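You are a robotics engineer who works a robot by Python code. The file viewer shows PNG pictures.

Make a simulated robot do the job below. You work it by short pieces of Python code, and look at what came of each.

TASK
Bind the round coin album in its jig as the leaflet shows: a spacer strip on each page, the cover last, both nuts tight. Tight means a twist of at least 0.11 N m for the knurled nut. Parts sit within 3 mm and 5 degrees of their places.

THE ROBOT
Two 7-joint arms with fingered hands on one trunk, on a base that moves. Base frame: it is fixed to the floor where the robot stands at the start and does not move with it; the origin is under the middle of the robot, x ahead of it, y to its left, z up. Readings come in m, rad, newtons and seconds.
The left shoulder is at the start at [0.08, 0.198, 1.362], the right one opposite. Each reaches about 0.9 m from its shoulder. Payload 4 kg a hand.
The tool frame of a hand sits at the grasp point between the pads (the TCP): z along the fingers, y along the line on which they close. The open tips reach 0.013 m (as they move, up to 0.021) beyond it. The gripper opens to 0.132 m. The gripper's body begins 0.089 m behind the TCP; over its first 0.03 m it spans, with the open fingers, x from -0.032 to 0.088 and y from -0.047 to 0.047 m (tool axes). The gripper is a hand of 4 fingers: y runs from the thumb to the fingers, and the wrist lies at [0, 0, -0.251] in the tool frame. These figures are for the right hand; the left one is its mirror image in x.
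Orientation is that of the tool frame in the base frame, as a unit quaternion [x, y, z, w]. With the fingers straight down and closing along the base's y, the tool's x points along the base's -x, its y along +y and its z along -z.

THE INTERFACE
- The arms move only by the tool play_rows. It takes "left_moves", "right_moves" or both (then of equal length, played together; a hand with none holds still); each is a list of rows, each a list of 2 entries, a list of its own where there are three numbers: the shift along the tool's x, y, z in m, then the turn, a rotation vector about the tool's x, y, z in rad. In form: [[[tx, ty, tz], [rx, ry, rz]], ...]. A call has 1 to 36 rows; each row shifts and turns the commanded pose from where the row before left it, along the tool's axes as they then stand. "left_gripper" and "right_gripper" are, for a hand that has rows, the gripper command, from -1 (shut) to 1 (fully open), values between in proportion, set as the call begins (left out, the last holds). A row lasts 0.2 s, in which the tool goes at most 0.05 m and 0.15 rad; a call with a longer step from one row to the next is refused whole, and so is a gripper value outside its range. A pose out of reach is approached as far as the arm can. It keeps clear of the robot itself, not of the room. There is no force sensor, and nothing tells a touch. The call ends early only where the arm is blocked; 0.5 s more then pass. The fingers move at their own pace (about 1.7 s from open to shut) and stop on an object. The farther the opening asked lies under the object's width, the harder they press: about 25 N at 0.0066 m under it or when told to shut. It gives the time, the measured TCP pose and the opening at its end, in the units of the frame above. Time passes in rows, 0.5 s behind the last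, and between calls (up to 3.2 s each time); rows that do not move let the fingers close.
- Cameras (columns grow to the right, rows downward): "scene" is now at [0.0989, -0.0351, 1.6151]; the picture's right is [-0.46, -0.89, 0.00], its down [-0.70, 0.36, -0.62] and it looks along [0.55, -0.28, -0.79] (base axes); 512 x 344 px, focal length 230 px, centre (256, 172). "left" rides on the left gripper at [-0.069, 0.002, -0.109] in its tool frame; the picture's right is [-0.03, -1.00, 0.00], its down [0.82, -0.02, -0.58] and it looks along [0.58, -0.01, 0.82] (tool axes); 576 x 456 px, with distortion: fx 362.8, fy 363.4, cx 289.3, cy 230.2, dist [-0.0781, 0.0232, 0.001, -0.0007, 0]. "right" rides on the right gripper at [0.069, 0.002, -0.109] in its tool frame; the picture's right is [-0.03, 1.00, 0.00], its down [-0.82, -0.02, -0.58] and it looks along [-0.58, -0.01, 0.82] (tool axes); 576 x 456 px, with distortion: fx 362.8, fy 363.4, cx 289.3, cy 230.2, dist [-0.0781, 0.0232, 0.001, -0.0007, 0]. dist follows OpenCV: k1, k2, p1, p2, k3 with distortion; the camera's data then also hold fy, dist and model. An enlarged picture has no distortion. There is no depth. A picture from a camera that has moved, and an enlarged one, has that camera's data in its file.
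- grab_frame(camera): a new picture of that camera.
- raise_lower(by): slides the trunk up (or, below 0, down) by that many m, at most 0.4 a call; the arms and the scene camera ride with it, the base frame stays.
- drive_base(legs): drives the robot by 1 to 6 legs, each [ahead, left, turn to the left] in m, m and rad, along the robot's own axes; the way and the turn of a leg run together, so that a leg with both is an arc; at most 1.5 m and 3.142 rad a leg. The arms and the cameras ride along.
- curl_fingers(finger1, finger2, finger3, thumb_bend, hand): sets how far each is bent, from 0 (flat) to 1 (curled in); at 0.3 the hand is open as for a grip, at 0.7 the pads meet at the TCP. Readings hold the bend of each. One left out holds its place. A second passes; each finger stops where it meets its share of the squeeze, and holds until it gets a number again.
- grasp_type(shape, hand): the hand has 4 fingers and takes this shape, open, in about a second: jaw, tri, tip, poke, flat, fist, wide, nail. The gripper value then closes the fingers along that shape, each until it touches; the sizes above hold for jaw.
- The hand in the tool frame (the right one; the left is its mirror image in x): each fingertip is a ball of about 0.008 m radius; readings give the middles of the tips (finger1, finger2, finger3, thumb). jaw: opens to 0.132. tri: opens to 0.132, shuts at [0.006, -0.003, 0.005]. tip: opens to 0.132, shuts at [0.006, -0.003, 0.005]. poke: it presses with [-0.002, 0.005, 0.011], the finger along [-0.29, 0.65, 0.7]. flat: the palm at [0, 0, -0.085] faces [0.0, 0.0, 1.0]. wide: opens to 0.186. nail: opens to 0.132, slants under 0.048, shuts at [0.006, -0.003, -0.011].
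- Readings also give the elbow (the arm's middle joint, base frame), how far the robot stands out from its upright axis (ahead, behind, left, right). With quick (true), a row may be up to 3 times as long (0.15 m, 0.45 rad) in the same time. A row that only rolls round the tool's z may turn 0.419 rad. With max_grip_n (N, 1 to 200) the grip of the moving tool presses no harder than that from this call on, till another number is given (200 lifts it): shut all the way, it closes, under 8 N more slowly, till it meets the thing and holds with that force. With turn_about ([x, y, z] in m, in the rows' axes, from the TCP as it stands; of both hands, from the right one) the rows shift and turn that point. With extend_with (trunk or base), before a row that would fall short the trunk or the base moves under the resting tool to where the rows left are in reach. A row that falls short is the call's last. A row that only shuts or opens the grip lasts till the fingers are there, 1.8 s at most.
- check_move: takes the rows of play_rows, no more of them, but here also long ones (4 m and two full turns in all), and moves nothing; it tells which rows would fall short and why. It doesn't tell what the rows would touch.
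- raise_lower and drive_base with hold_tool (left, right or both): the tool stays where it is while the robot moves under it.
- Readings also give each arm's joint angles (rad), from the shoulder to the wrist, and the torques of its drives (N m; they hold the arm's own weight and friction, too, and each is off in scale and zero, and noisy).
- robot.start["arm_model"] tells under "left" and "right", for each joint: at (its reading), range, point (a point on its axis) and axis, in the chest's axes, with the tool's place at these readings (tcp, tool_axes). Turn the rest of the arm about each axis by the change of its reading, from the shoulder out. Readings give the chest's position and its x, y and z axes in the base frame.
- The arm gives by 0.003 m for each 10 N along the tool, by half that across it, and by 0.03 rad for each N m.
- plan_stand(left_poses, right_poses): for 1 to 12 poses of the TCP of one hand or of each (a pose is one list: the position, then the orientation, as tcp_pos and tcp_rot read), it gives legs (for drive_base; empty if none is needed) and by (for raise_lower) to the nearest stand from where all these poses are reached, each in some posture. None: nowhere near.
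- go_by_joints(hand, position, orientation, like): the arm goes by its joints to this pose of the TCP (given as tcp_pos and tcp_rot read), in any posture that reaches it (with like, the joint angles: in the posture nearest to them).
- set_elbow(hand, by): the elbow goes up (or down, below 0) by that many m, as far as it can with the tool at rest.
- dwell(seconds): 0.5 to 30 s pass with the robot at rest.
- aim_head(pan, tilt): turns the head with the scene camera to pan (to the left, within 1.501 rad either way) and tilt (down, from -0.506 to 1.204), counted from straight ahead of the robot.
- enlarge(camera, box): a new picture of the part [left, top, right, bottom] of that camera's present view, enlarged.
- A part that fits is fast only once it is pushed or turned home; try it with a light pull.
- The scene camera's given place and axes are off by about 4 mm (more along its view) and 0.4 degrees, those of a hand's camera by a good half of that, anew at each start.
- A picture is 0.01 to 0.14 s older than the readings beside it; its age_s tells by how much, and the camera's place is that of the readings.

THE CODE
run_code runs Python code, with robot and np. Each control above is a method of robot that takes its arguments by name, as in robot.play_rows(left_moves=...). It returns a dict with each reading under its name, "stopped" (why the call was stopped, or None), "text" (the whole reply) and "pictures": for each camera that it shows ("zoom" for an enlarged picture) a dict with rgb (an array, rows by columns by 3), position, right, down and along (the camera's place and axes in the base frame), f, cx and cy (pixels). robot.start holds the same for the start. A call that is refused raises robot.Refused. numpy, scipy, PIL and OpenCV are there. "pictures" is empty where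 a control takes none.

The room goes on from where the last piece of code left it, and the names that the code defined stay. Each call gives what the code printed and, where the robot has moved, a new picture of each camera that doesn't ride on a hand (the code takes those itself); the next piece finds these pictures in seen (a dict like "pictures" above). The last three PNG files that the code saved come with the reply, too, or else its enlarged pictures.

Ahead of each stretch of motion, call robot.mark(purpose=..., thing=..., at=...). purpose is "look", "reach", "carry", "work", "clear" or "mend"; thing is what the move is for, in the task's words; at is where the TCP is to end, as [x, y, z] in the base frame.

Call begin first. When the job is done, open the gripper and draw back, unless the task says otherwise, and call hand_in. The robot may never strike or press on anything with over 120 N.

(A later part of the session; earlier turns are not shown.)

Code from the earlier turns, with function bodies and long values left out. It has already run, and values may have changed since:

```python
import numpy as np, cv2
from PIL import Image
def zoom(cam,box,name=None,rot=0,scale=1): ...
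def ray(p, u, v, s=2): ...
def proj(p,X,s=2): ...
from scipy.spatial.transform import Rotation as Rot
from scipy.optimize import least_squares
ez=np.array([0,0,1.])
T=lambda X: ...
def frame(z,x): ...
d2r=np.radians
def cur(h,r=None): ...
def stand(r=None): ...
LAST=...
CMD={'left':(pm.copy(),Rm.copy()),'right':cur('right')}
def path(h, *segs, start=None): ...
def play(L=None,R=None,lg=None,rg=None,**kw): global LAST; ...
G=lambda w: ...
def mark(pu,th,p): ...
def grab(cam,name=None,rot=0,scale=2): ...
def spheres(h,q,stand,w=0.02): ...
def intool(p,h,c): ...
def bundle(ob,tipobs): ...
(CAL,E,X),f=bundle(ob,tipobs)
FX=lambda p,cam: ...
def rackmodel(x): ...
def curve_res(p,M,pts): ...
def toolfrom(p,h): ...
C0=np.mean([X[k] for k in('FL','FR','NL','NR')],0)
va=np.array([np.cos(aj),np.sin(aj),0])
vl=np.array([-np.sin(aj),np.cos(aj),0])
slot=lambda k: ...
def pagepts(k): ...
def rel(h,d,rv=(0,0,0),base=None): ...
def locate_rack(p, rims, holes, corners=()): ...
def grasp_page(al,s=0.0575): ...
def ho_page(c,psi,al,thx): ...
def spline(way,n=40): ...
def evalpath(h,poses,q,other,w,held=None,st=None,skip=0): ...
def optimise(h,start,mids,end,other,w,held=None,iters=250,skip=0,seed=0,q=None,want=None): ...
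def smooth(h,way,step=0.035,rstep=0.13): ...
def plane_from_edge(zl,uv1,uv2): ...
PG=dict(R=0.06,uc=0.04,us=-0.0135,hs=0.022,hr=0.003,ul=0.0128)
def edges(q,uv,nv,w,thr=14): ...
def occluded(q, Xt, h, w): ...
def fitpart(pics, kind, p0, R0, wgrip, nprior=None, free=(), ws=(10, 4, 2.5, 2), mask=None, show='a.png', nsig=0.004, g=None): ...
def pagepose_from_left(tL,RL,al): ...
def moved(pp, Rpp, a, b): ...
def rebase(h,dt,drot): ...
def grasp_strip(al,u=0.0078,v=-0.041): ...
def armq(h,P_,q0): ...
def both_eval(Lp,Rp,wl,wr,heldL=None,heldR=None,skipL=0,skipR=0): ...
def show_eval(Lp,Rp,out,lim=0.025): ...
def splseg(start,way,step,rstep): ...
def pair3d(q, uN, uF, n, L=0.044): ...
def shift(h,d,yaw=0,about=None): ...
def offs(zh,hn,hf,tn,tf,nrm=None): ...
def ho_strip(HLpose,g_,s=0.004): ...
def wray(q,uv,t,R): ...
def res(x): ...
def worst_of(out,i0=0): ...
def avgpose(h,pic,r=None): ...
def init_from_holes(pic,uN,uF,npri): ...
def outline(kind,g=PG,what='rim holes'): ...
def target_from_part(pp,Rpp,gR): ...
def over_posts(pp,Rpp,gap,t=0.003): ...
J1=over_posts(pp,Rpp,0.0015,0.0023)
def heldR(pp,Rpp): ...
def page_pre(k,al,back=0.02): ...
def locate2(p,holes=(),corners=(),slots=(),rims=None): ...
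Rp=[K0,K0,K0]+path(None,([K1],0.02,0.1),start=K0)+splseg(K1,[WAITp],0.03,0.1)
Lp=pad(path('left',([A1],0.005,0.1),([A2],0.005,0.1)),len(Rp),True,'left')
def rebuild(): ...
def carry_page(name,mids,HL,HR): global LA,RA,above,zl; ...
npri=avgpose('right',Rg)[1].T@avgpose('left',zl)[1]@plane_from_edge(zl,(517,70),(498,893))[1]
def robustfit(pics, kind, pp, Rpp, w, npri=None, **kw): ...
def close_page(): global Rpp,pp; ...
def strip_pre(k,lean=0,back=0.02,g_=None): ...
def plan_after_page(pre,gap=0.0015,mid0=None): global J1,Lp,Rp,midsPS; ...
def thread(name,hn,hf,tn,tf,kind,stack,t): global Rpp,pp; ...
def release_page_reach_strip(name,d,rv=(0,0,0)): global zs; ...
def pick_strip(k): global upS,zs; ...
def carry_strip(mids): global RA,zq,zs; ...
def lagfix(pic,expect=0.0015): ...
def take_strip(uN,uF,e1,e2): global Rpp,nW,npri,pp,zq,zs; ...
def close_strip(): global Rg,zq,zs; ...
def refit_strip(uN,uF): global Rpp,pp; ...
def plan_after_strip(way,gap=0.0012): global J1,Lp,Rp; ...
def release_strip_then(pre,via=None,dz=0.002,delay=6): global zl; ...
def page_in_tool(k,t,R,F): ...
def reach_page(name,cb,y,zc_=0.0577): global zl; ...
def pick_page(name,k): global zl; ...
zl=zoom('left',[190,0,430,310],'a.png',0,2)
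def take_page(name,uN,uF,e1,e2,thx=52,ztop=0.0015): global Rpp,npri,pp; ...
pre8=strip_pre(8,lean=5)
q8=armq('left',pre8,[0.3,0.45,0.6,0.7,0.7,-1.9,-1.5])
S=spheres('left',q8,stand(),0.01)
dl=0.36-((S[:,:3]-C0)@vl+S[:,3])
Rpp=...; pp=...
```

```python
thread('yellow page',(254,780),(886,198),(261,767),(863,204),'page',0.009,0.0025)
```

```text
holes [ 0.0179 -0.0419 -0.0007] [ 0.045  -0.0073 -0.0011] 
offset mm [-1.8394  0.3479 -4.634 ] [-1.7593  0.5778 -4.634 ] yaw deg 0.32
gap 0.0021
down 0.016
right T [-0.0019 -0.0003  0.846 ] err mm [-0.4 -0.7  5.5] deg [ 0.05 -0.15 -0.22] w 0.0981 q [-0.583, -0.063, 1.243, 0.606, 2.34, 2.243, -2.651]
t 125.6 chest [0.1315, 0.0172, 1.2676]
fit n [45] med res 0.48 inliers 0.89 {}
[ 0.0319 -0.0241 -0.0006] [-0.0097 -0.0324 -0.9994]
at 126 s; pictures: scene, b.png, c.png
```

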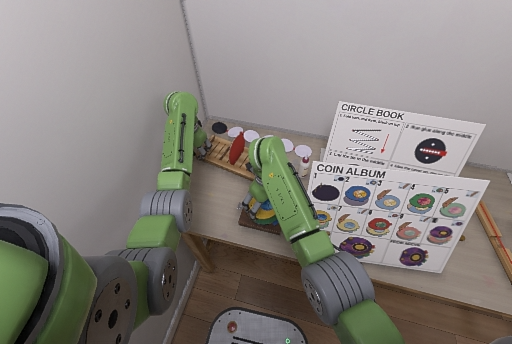

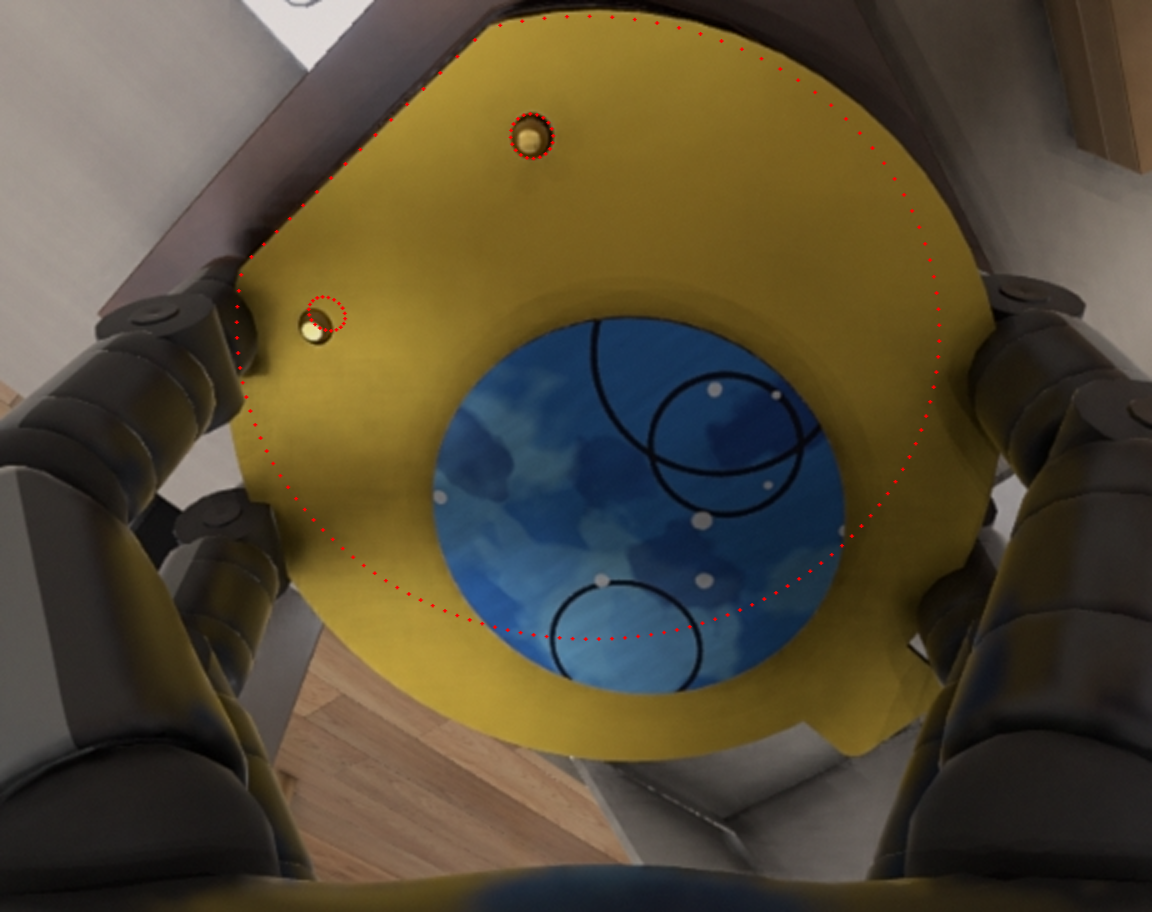

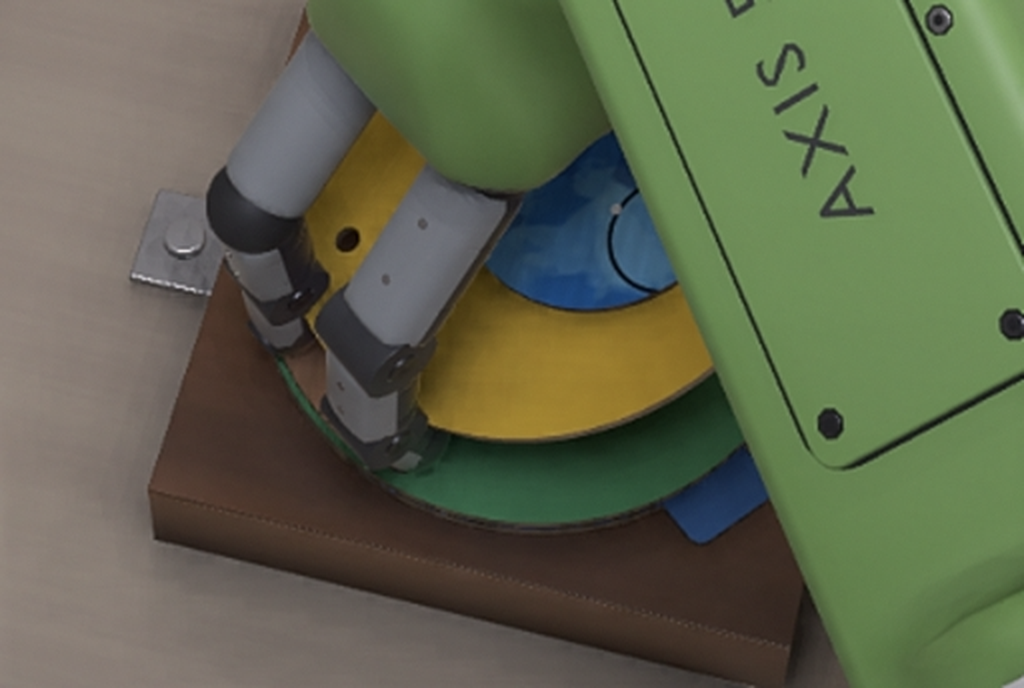

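```python
z1=zoom('right',[130,30,300,200],'a.png',0,2)
z2=zoom('right',[140,140,185,185],'b.png',0,2)
z3=zoom('right',[242,45,287,90],'c.png',0,2)
import inspect
print(CMD['right'], LAST['right_tcp_pos'] if 'right_tcp_pos' in LAST else LAST.keys())
```

```text
(array([ 0.594 , -0.0568,  0.8405]), array([[ 0.8366,  0.5478, -0.0089],
       [ 0.5478, -0.8366, -0.0007],
       [-0.0078, -0.0043, -1.    ]])) [0.5936, -0.0575, 0.846]
at 131 s; pictures: a.png, b.png, c.png
```

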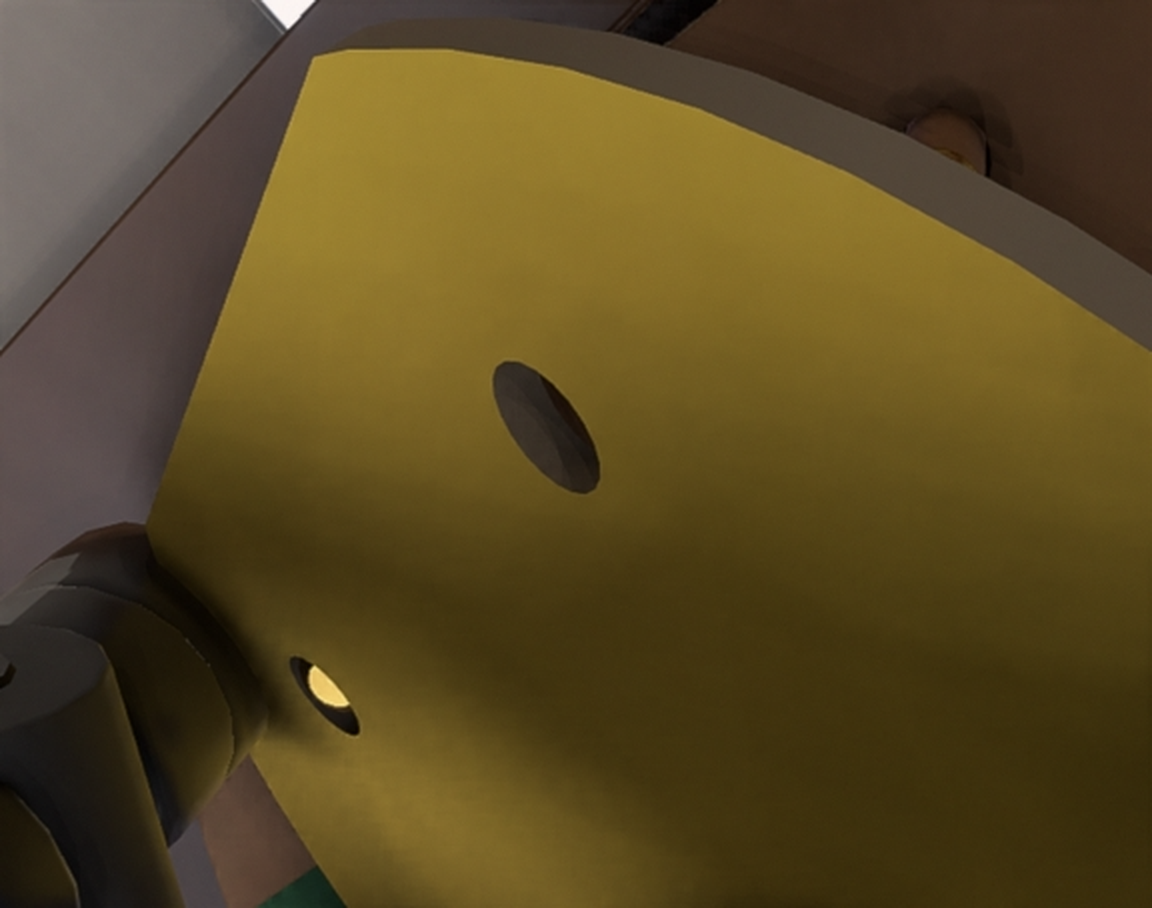

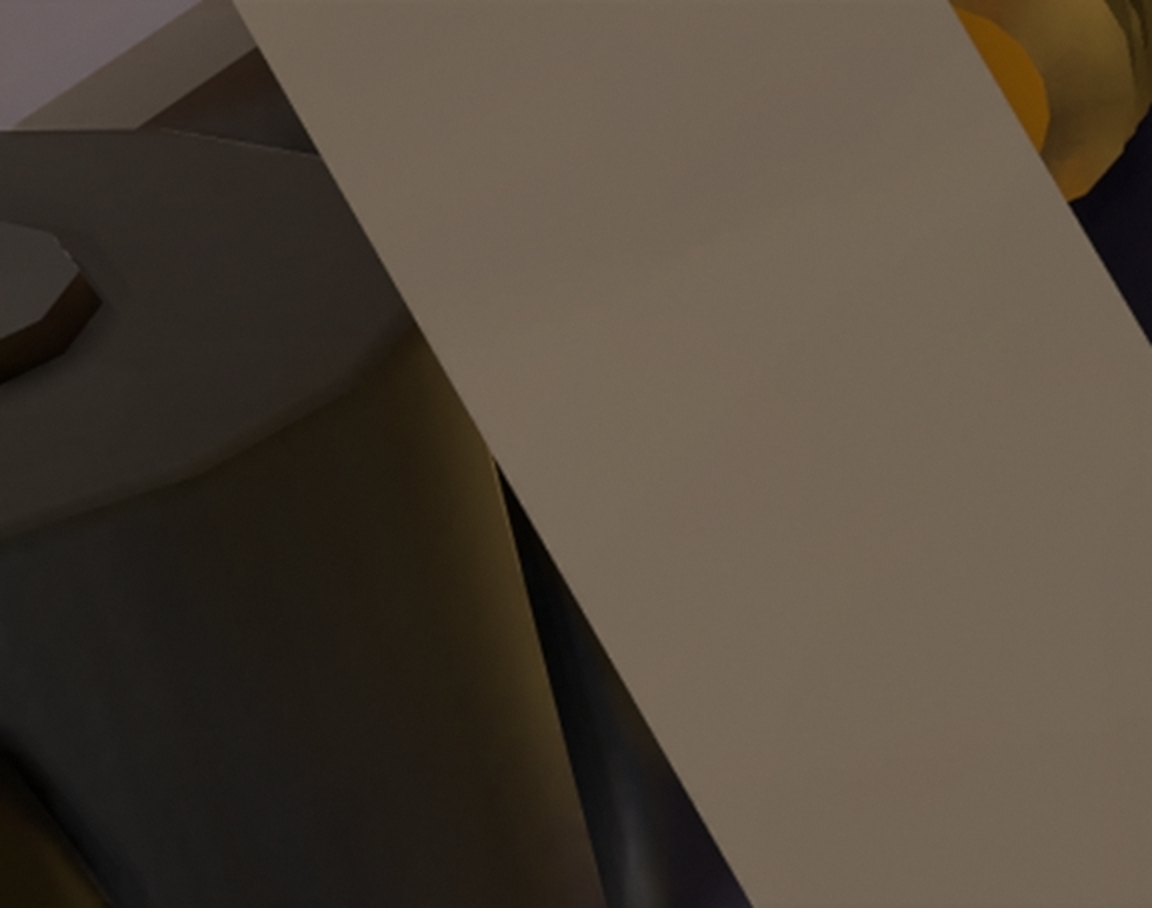

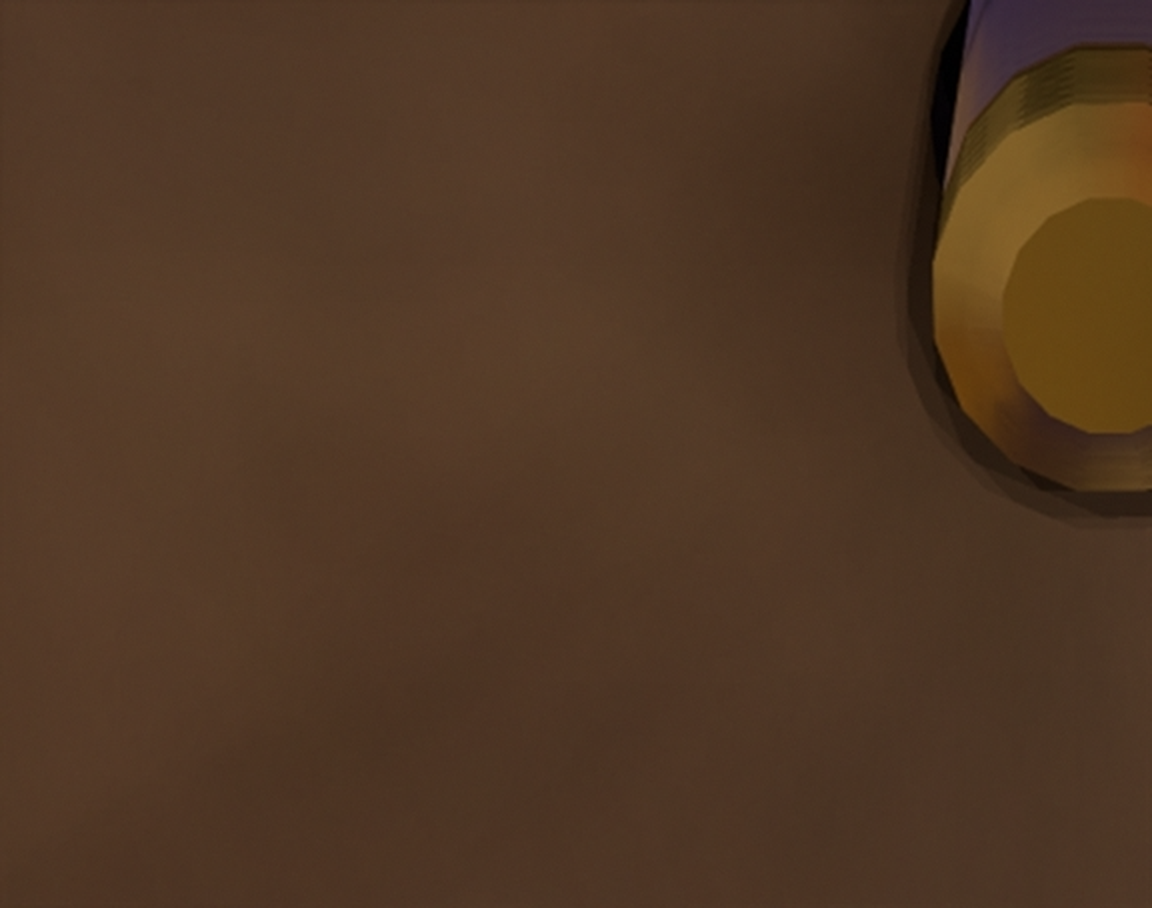

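```python
Rg=grab('right')
im=cv2.resize(np.asarray(Rg['rgb']).astype(np.uint8),None,fx=2,fy=2,interpolation=cv2.INTER_CUBIC);Image.fromarray(im).save('a.png')
z2=zoom('scene',[225,170,305,240],'b.png',0,2)
Lg=grab('left')
im=cv2.resize(np.asarray(Lg['rgb']).astype(np.uint8),None,fx=2,fy=2,interpolation=cv2.INTER_CUBIC);Image.fromarray(im).save('c.png')
print({k:v for k,v in Rg.items() if k not in('rgb',)})
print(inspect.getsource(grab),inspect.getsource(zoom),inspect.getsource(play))
```

```text
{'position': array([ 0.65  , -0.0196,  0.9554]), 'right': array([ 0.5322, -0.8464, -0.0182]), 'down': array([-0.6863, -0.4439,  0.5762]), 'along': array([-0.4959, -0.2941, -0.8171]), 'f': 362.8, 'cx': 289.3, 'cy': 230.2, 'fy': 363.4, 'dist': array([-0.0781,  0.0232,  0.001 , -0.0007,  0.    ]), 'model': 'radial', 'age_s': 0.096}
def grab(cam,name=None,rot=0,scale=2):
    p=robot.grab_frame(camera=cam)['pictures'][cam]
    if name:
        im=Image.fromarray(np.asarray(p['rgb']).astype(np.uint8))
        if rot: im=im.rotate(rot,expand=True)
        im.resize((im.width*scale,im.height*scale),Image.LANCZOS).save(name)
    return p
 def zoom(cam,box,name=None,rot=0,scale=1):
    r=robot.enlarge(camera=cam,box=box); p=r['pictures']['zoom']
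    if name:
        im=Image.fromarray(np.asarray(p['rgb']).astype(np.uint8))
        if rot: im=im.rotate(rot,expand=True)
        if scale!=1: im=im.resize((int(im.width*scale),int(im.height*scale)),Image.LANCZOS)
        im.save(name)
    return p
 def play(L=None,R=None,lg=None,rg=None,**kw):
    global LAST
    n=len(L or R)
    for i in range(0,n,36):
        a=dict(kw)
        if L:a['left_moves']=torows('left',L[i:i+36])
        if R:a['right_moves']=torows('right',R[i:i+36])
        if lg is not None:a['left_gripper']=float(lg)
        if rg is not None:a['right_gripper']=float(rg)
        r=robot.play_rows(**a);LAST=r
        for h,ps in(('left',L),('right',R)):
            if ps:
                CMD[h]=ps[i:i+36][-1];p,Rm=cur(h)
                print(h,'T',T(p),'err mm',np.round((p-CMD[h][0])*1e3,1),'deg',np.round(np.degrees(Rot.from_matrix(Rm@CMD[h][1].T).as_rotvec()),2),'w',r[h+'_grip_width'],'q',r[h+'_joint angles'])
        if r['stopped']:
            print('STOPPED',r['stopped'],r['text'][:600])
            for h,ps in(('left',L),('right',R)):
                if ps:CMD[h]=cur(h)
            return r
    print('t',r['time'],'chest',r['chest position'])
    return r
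at 135 s; pictures: a.png, b.png, c.png
```

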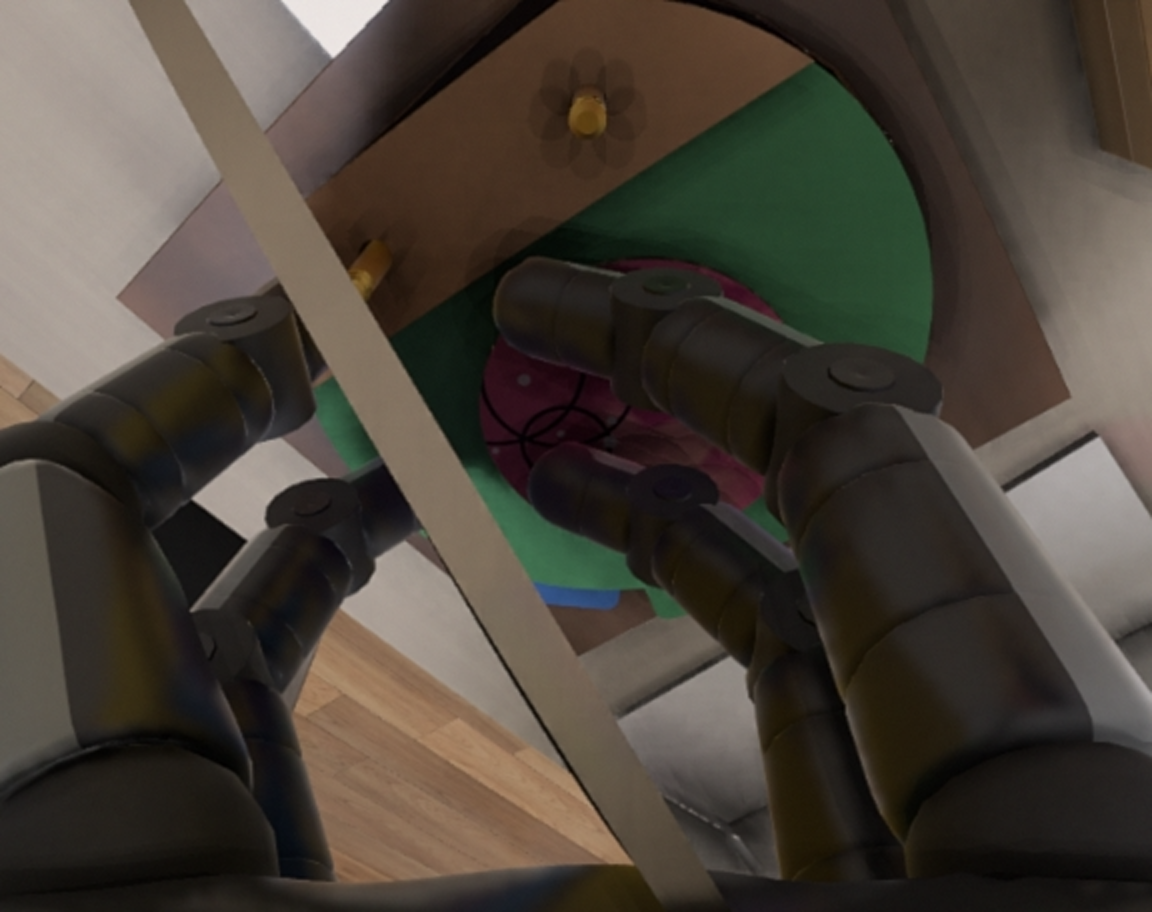

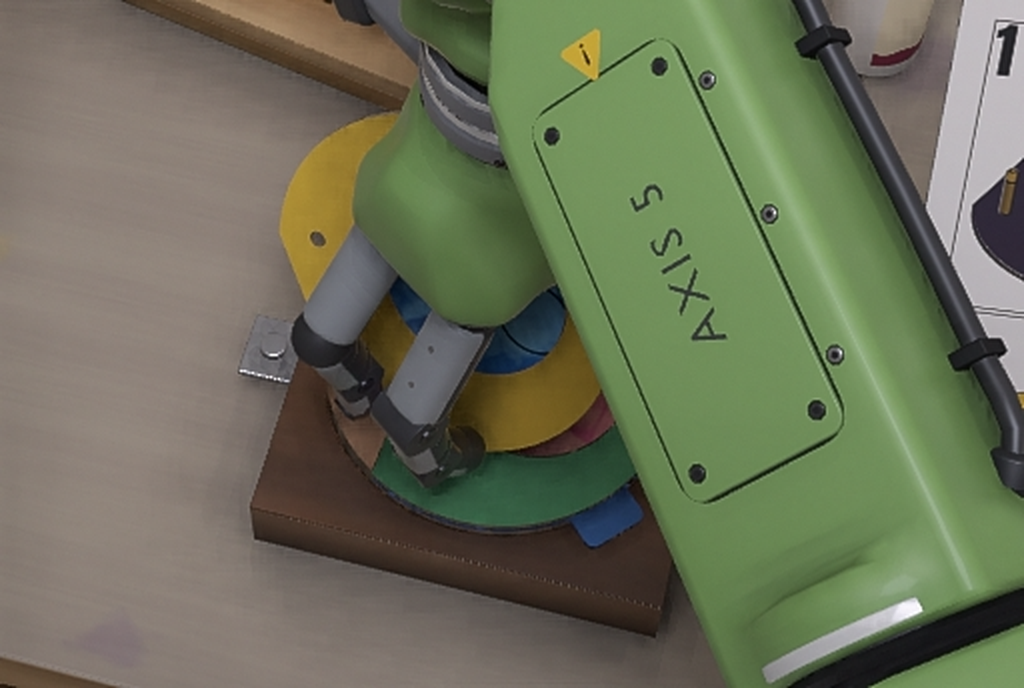

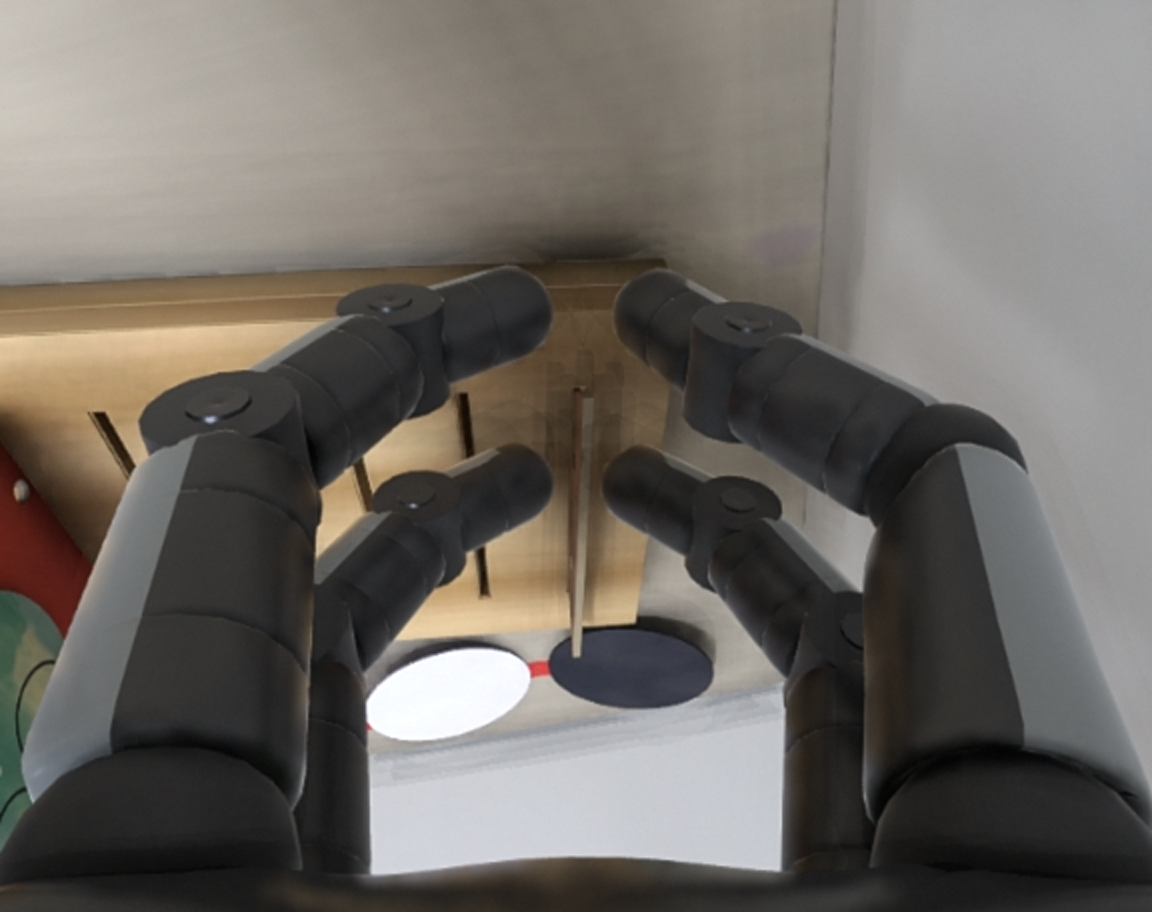

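```python
r=robot.grab_frame(camera='right')
print(r['text'])
Rg2=r['pictures']['right']
im=cv2.resize(np.asarray(Rg2['rgb']).astype(np.uint8),None,fx=2,fy=2,interpolation=cv2.INTER_CUBIC);Image.fromarray(im).save('a.png')
z2=zoom('scene',[238,172,298,222],'b.png',0,2)
z3=zoom('right',[100,110,300,290],'c.png',0,2)
print(PG)
```

```text
taken
{'R': 0.06, 'uc': 0.04, 'us': -0.014, 'hs': 0.022, 'hr': 0.003, 'ul': 0.013}
at 137 s; pictures: a.png, b.png, c.png
```

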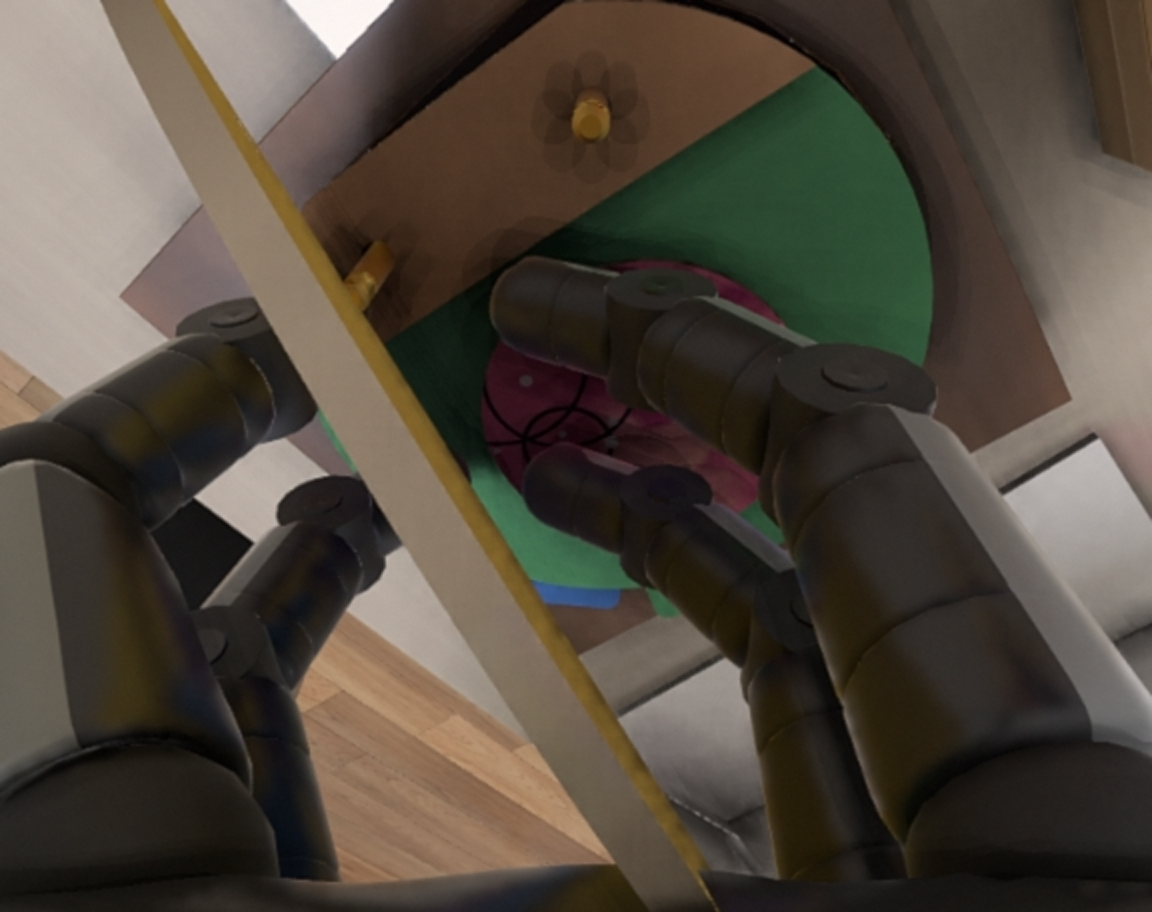

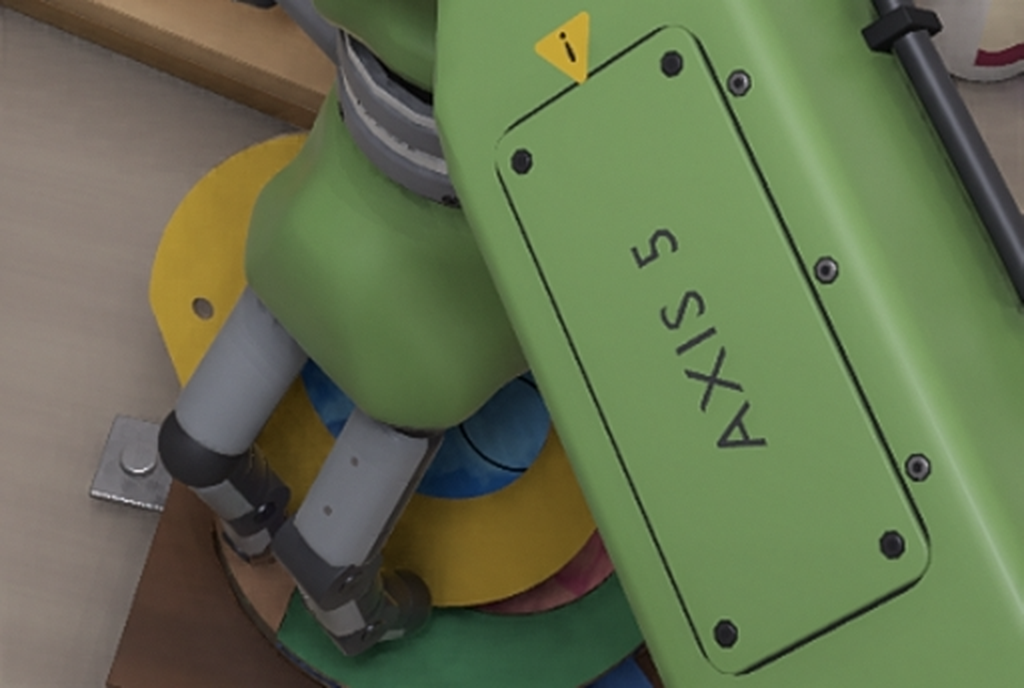

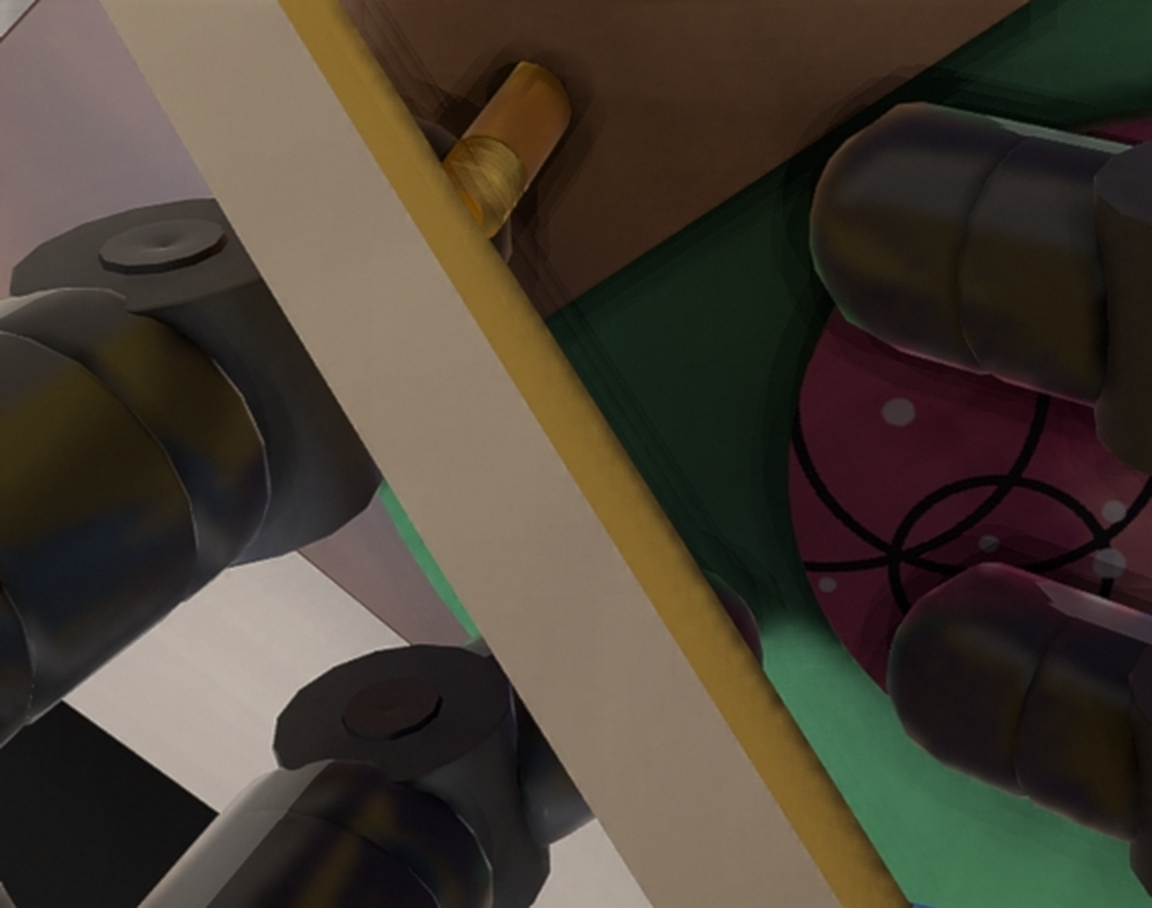

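```python
r=robot.dwell(seconds=0.5);LAST=r
print(r['text'])
Rg2=grab('right','a.png')
z2=zoom('scene',[238,172,298,222],'b.png',0,2)
```

```text
time: 137.8
left_tcp_pos: [0.8405, 0.1685, 0.8572]
left_tcp_rot: [0.958, -0.268, 0.099, -0.027]
left_grip_width: 0.01
left_shape: jaw
left_bend: [0.67, 0.67, 0.67, 0.67]
left_fingertips: [[-0.0186, 0.0137, 0.005], [0.0184, 0.0132, 0.0048], [0.0178, -0.0122, 0.0047], [-0.0184, -0.013, 0.0051]]
left_joint angles: [0.251, 0.415, 0.548, 0.909, 0.682, -2.051, -1.396]
left_joint torques: [-0.3, 14.5, 9.63, 6.47, -0.14, 0.14, 0.2]
left_elbow: [0.4889, 0.1801, 1.0497]
right_tcp_pos: [0.5903, -0.0548, 0.8468]
right_tcp_rot: [0.957, 0.29, -0.002, -0.009]
right_grip_width: 0.0393
right_shape: jaw
right_bend: [0.76, 0.75, 0.56, 0.48]
right_fingertips: [[0.0185, -0.0065, 0.0015], [-0.0174, -0.0041, 0.0027], [-0.0174, -0.0315, 0.0034], [0.0182, -0.0439, 0.0057]]
right_joint angles: [-0.579, -0.068, 1.243, 0.609, 2.356, 2.243, -2.663]
right_joint torques: [4.36, 7.3, 10.61, 6.37, -1.87, -2.75, 0.36]
right_elbow: [0.2995, -0.1494, 1.0685]
trunk travel left (down, up): [-0.677, 0.163]
robot x, y, heading: [0.1298, 0.0166, -0.285]
stands out: [0.675, 0.275, 0.403, 0.291]
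chest position: [0.1279, 0.0167, 1.2674]
chest axes: [[0.9604, -0.2785, 0.0003], [0.2785, 0.9604, -0.0005], [-0.0002, 0.0006, 1.0]]
head pan, tilt: [0.201, 0.932]
at 138 s; pictures: scene, a.png, b.png
```

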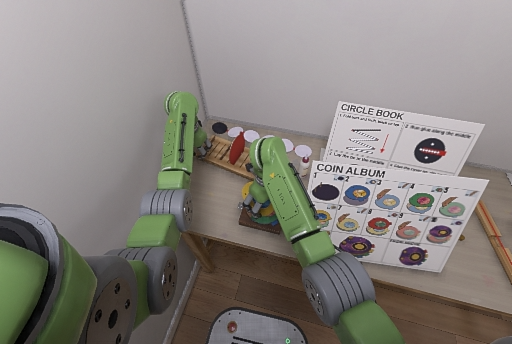

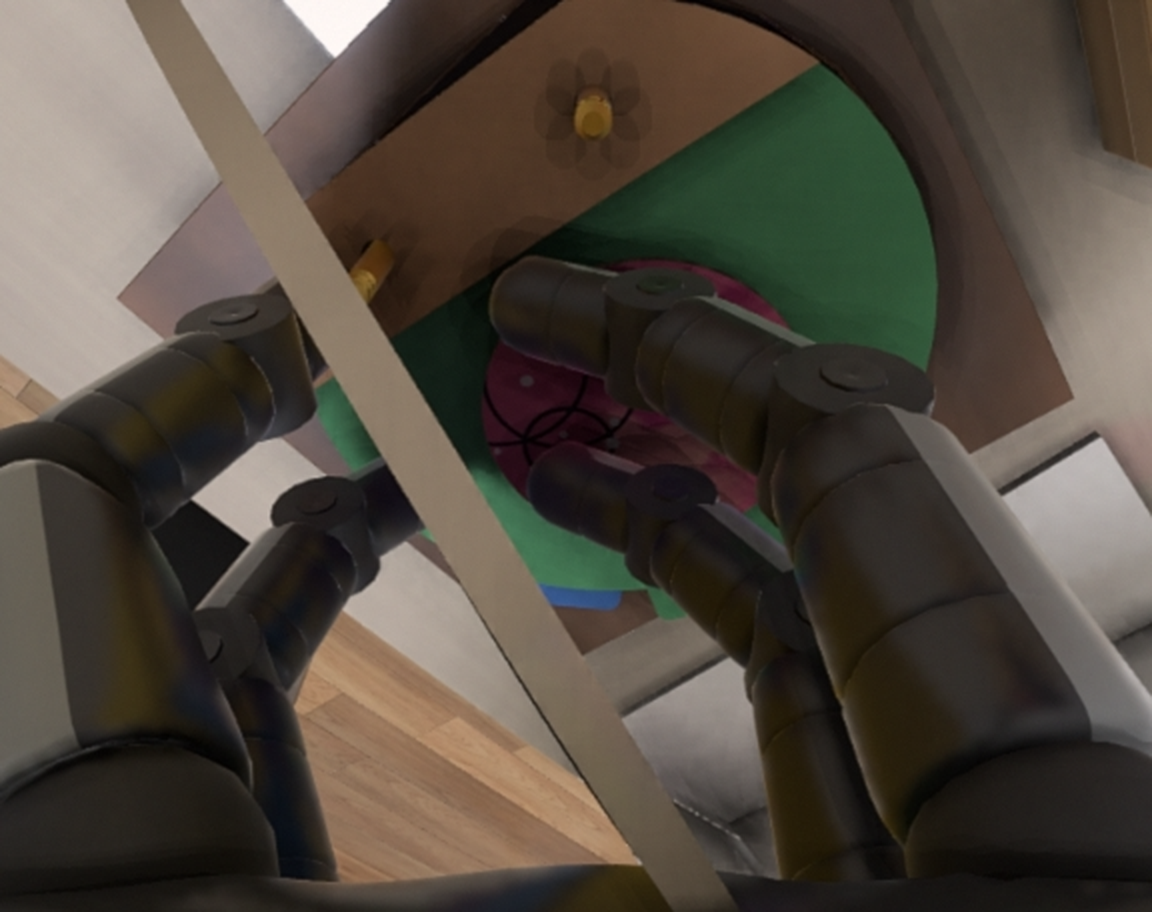

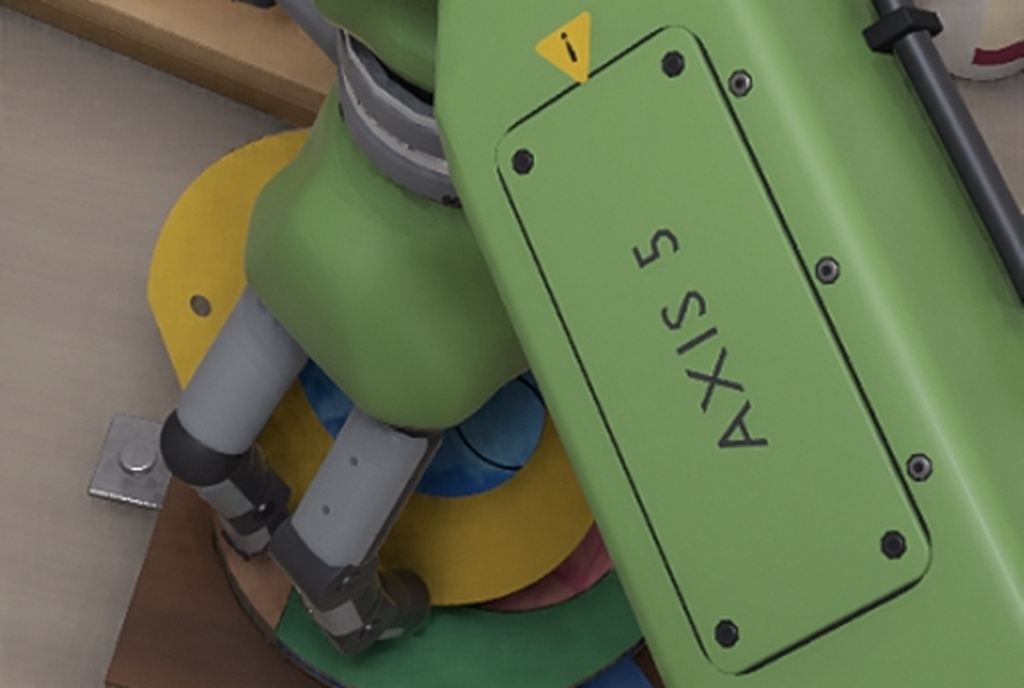

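```python
zS=FX(z2,'scene');qR=FX(Rg2,'right')
rimS=np.array([(300,131),(262,138),(215,162),(176,200),(155,245),(432,604),(480,602),(530,586),(570,557),(594,524)],float)
flatS=np.array([(150,302),(165,345),(179,382)],float)
holeS=np.array((200,305.))
def onplane(q,uv,p,n):
    o,d=ray(q,*uv);return o+d*((p-o)@n)/(d@n)
edgeR=np.array([(126,0),(218,178),(300,330),(421,520),(655,908)],float) # top-face silhouette in right cam
def resP(x):
    p=x[:3];R=Rot.from_rotvec(x[3:]).as_matrix();e=[]
    for uv in rimS:
        u=R.T@(onplane(zS,uv,p,R[:,2])-p);e.append(np.hypot(u[0]-0.04,u[1])-0.06)
    for uv in flatS:
        u=R.T@(onplane(zS,uv,p,R[:,2])-p);e.append(u[0]+0.014)
    u=R.T@(onplane(zS,holeS,p,R[:,2])-p);e+=[u[0],u[1]-0.022]
    for uv in edgeR:
        o,d=ray(qR,*uv)
        for s in(0.04,0.12): e.append(0.5*(o+d*s-p)@R[:,2])
    return np.array(e)*1e3
# start: page frame u=-vl, v=va, tilt about (vl) so that far side is up
R0=np.c_[-vl,va,ez];print(np.linalg.det(R0))
best=None
for tl in (30,50,70):
    Rs=Rot.from_rotvec(-vl*np.radians(tl)).as_matrix()@R0
    f=least_squares(resP,np.r_[0.61,-0.02,0.88,Rot.from_matrix(Rs).as_rotvec()],x_scale=[.001]*3+[.01]*3)
    print(f.cost,np.round(f.fun,1))
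    if best is None or f.cost<best.cost:best=f
pY=best.x[:3];RY=Rot.from_rotvec(best.x[3:]).as_matrix()
print(pY,RY,'tilt',np.degrees(np.arccos(RY[2,2])))
pt,Rt=cur('right')
ts=np.radians(np.arange(30,331,15))
for t in ts:
    X_=pY+RY@np.array([0.04-0.06*np.cos(t),0.06*np.sin(t),-0.00125]);print(int(round(np.degrees(t))),'T',np.round(T(X_),4),'tool',np.round(Rt.T@(X_-pt),4))
print('normal tool',Rt.T@RY[:,2],'T',RY[:,2]@va,RY[:,2]@vl)
print('posts tool',Rt.T@(np.r_[X['tN'][:2],0.853]-pt),Rt.T@(np.r_[X['tF'][:2],0.853]-pt))
im=cv2.resize(np.asarray(z2['rgb']).astype(np.uint8),None,fx=2,fy=2,interpolation=cv2.INTER_CUBIC)
for u in proj(zS,pY+outline('page')[0]@RY.T,2):cv2.circle(im,(int(u[0]),int(u[1])),2,(255,0,0),-1)
Image.fromarray(im).save('a.png')
im=cv2.resize(np.asarray(Rg2['rgb']).astype(np.uint8),None,fx=2,fy=2,interpolation=cv2.INTER_CUBIC)
for u in proj(qR,pY+outline('page')[0]@RY.T,2):
    if abs(u).max()<3000: cv2.circle(im,(int(u[0]),int(u[1])),2,(255,0,0),-1)
Image.fromarray(im).save('b.png')
```

```text
1.0
6.614677420981135 [-1.5 -1.  -0.5  0.3  0.4 -1.6 -0.9 -0.3  0.2  0.2  0.1 -0.   0.1 -0.3  0.1 -0.9 -0.3 -0.6  0.6 -0.4  1.3 -0.5  1.  -0.4  1.1]
6.61467742130273 [-1.5 -1.  -0.5  0.3  0.4 -1.6 -0.9 -0.3  0.2  0.2  0.1 -0.   0.1 -0.3  0.1 -0.9 -0.3 -0.6  0.6 -0.4  1.3 -0.5  1.  -0.4  1.1]
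6.614677420944397 [-1.5 -1.  -0.5  0.3  0.4 -1.6 -0.9 -0.3  0.2  0.2  0.1 -0.   0.1 -0.3  0.1 -0.9 -0.3 -0.6  0.6 -0.4  1.3 -0.5  1.  -0.4  1.1]
[ 0.6    -0.0035  0.8726] [[-0.2494  0.6626 -0.7062]
 [-0.8003  0.2696  0.5356]
 [ 0.5453  0.6987  0.463 ]] tilt 62.41625824658746
30 T [0.0036 0.0766 0.8864] tool [ 0.0658 -0.0389 -0.0388]
45 T [0.0105 0.0745 0.9003] tool [ 0.0683 -0.0324 -0.0528]
60 T [0.0159 0.0686 0.9137] tool [ 0.0669 -0.0247 -0.0664]
75 T [0.0195 0.0593 0.9258] tool [ 0.0617 -0.0164 -0.0786]
90 T [0.021  0.0472 0.9357] tool [ 0.053  -0.0081 -0.0887]
105 T [0.0203 0.0332 0.9428] tool [ 0.0415 -0.0004 -0.0959]
120 T [0.0174 0.0183 0.9465] tool [ 0.0279  0.0063 -0.0998]
135 T [0.0126 0.0034 0.9466] tool [ 0.0131  0.0115 -0.1   ]
150 T [ 0.0061 -0.0105  0.9431] tool [-0.0018  0.0148 -0.0966]
165 T [-0.0015 -0.0223  0.9362] tool [-0.0159  0.016  -0.0898]
180 T [-0.0098 -0.0313  0.9265] tool [-0.0281  0.0151 -0.08  ]
195 T [-0.0183 -0.0369  0.9145] tool [-0.0377  0.012  -0.068 ]
210 T [-0.0262 -0.0387  0.9012] tool [-0.044   0.007  -0.0546]
225 T [-0.0331 -0.0366  0.8873] tool [-0.0465  0.0004 -0.0406]
240 T [-0.0386 -0.0306  0.8738] tool [-0.0451 -0.0072 -0.027 ]
255 T [-0.0422 -0.0213  0.8618] tool [-0.0399 -0.0155 -0.0147]
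270 T [-0.0436 -0.0093  0.8519] tool [-0.0312 -0.0238 -0.0047]
285 T [-0.0429  0.0047  0.8448] tool [-0.0196 -0.0316  0.0025]
300 T [-0.0401  0.0196  0.8411] tool [-0.006  -0.0383  0.0064]
315 T [-0.0352  0.0345  0.841 ] tool [ 0.0088 -0.0434  0.0066]
330 T [-0.0288  0.0484  0.8445] tool [ 0.0237 -0.0468  0.0032]
normal tool [-0.2895 -0.8459 -0.448 ] T -0.8420993909429669 0.2765110538378687
posts tool [ 0.022  -0.037  -0.0055] [ 0.0488 -0.002  -0.0061]
at 138 s; pictures: a.png, b.png
```

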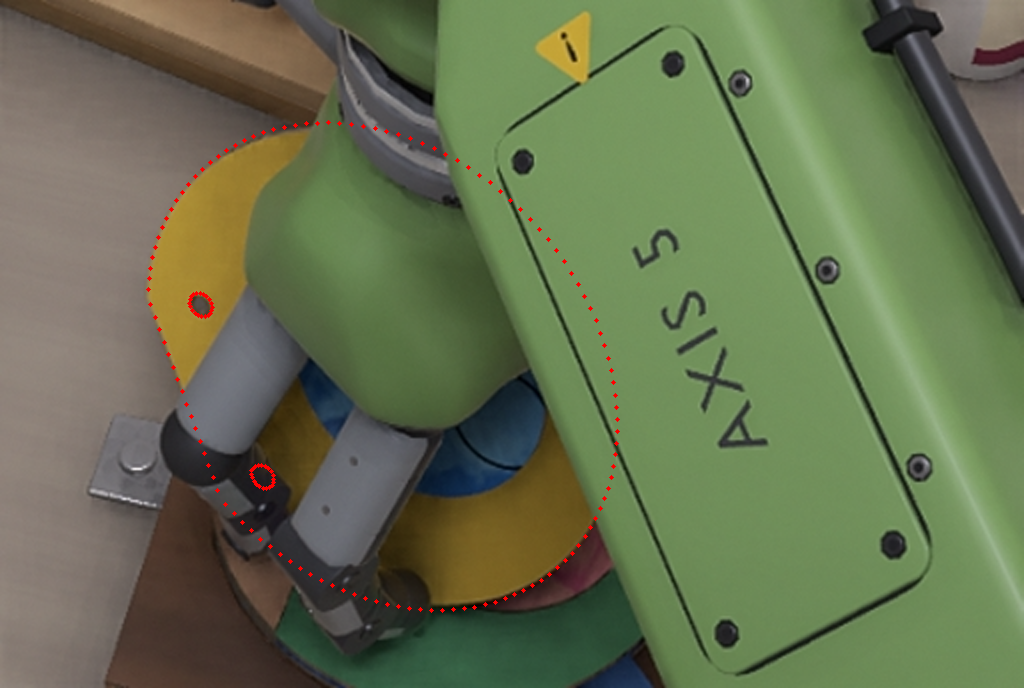

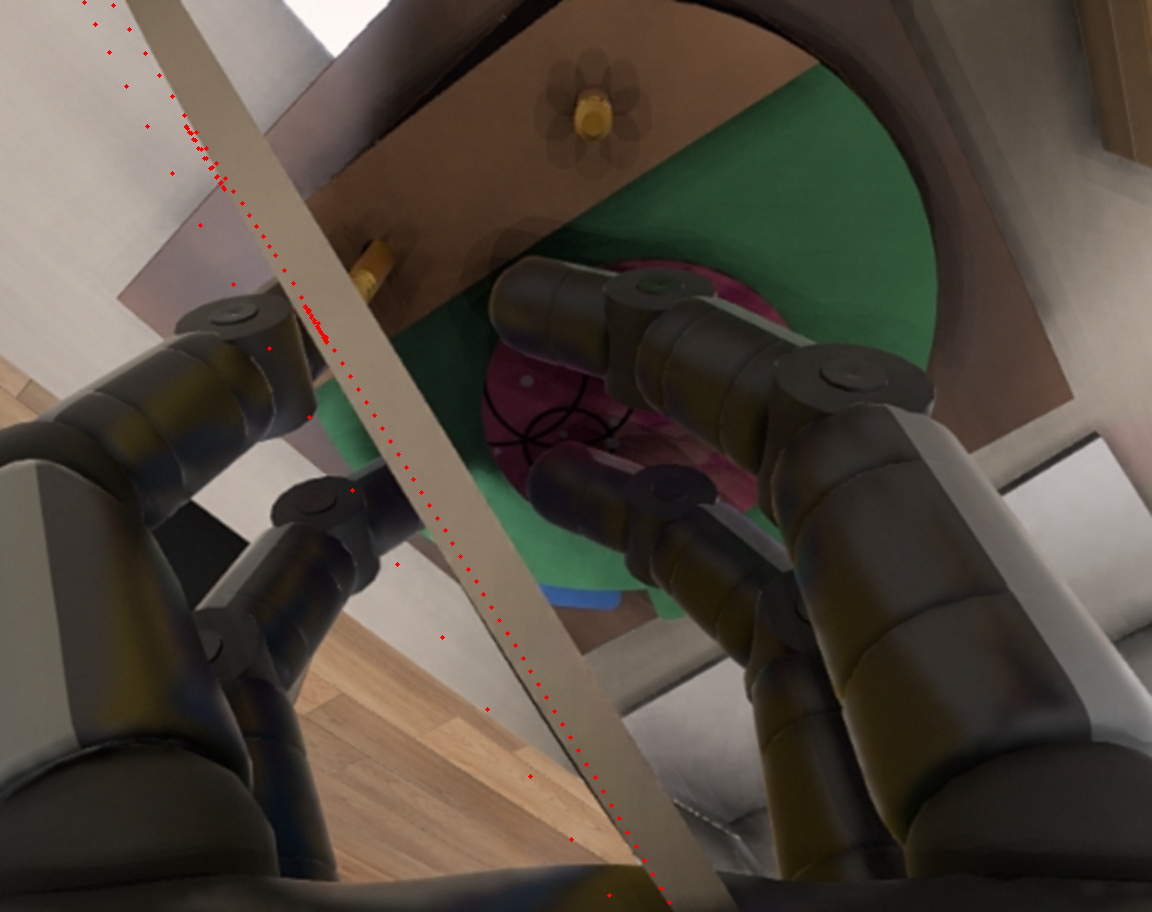

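```python
mark('mend','yellow page',CMD['right'][0]+[0,0,0.007])
r=robot.curl_fingers(finger3=0.41,thumb_bend=0.41,hand='right');LAST=r
print(r['right_bend'],r['right_fingertips'],r['right_tcp_pos'],r['stopped'])
Rg2=grab('right','a.png')
z2=zoom('scene',[238,178,298,228],'b.png',0,2)
```

```text
[0.76, 0.76, 0.47, 0.44] [[0.0181, -0.0058, 0.001], [-0.0185, -0.0047, 0.0017], [-0.0183, -0.0467, 0.0045], [0.018, -0.0569, 0.0066]] [0.594, -0.0568, 0.8466] None
at 140 s; pictures: scene, a.png, b.png
```

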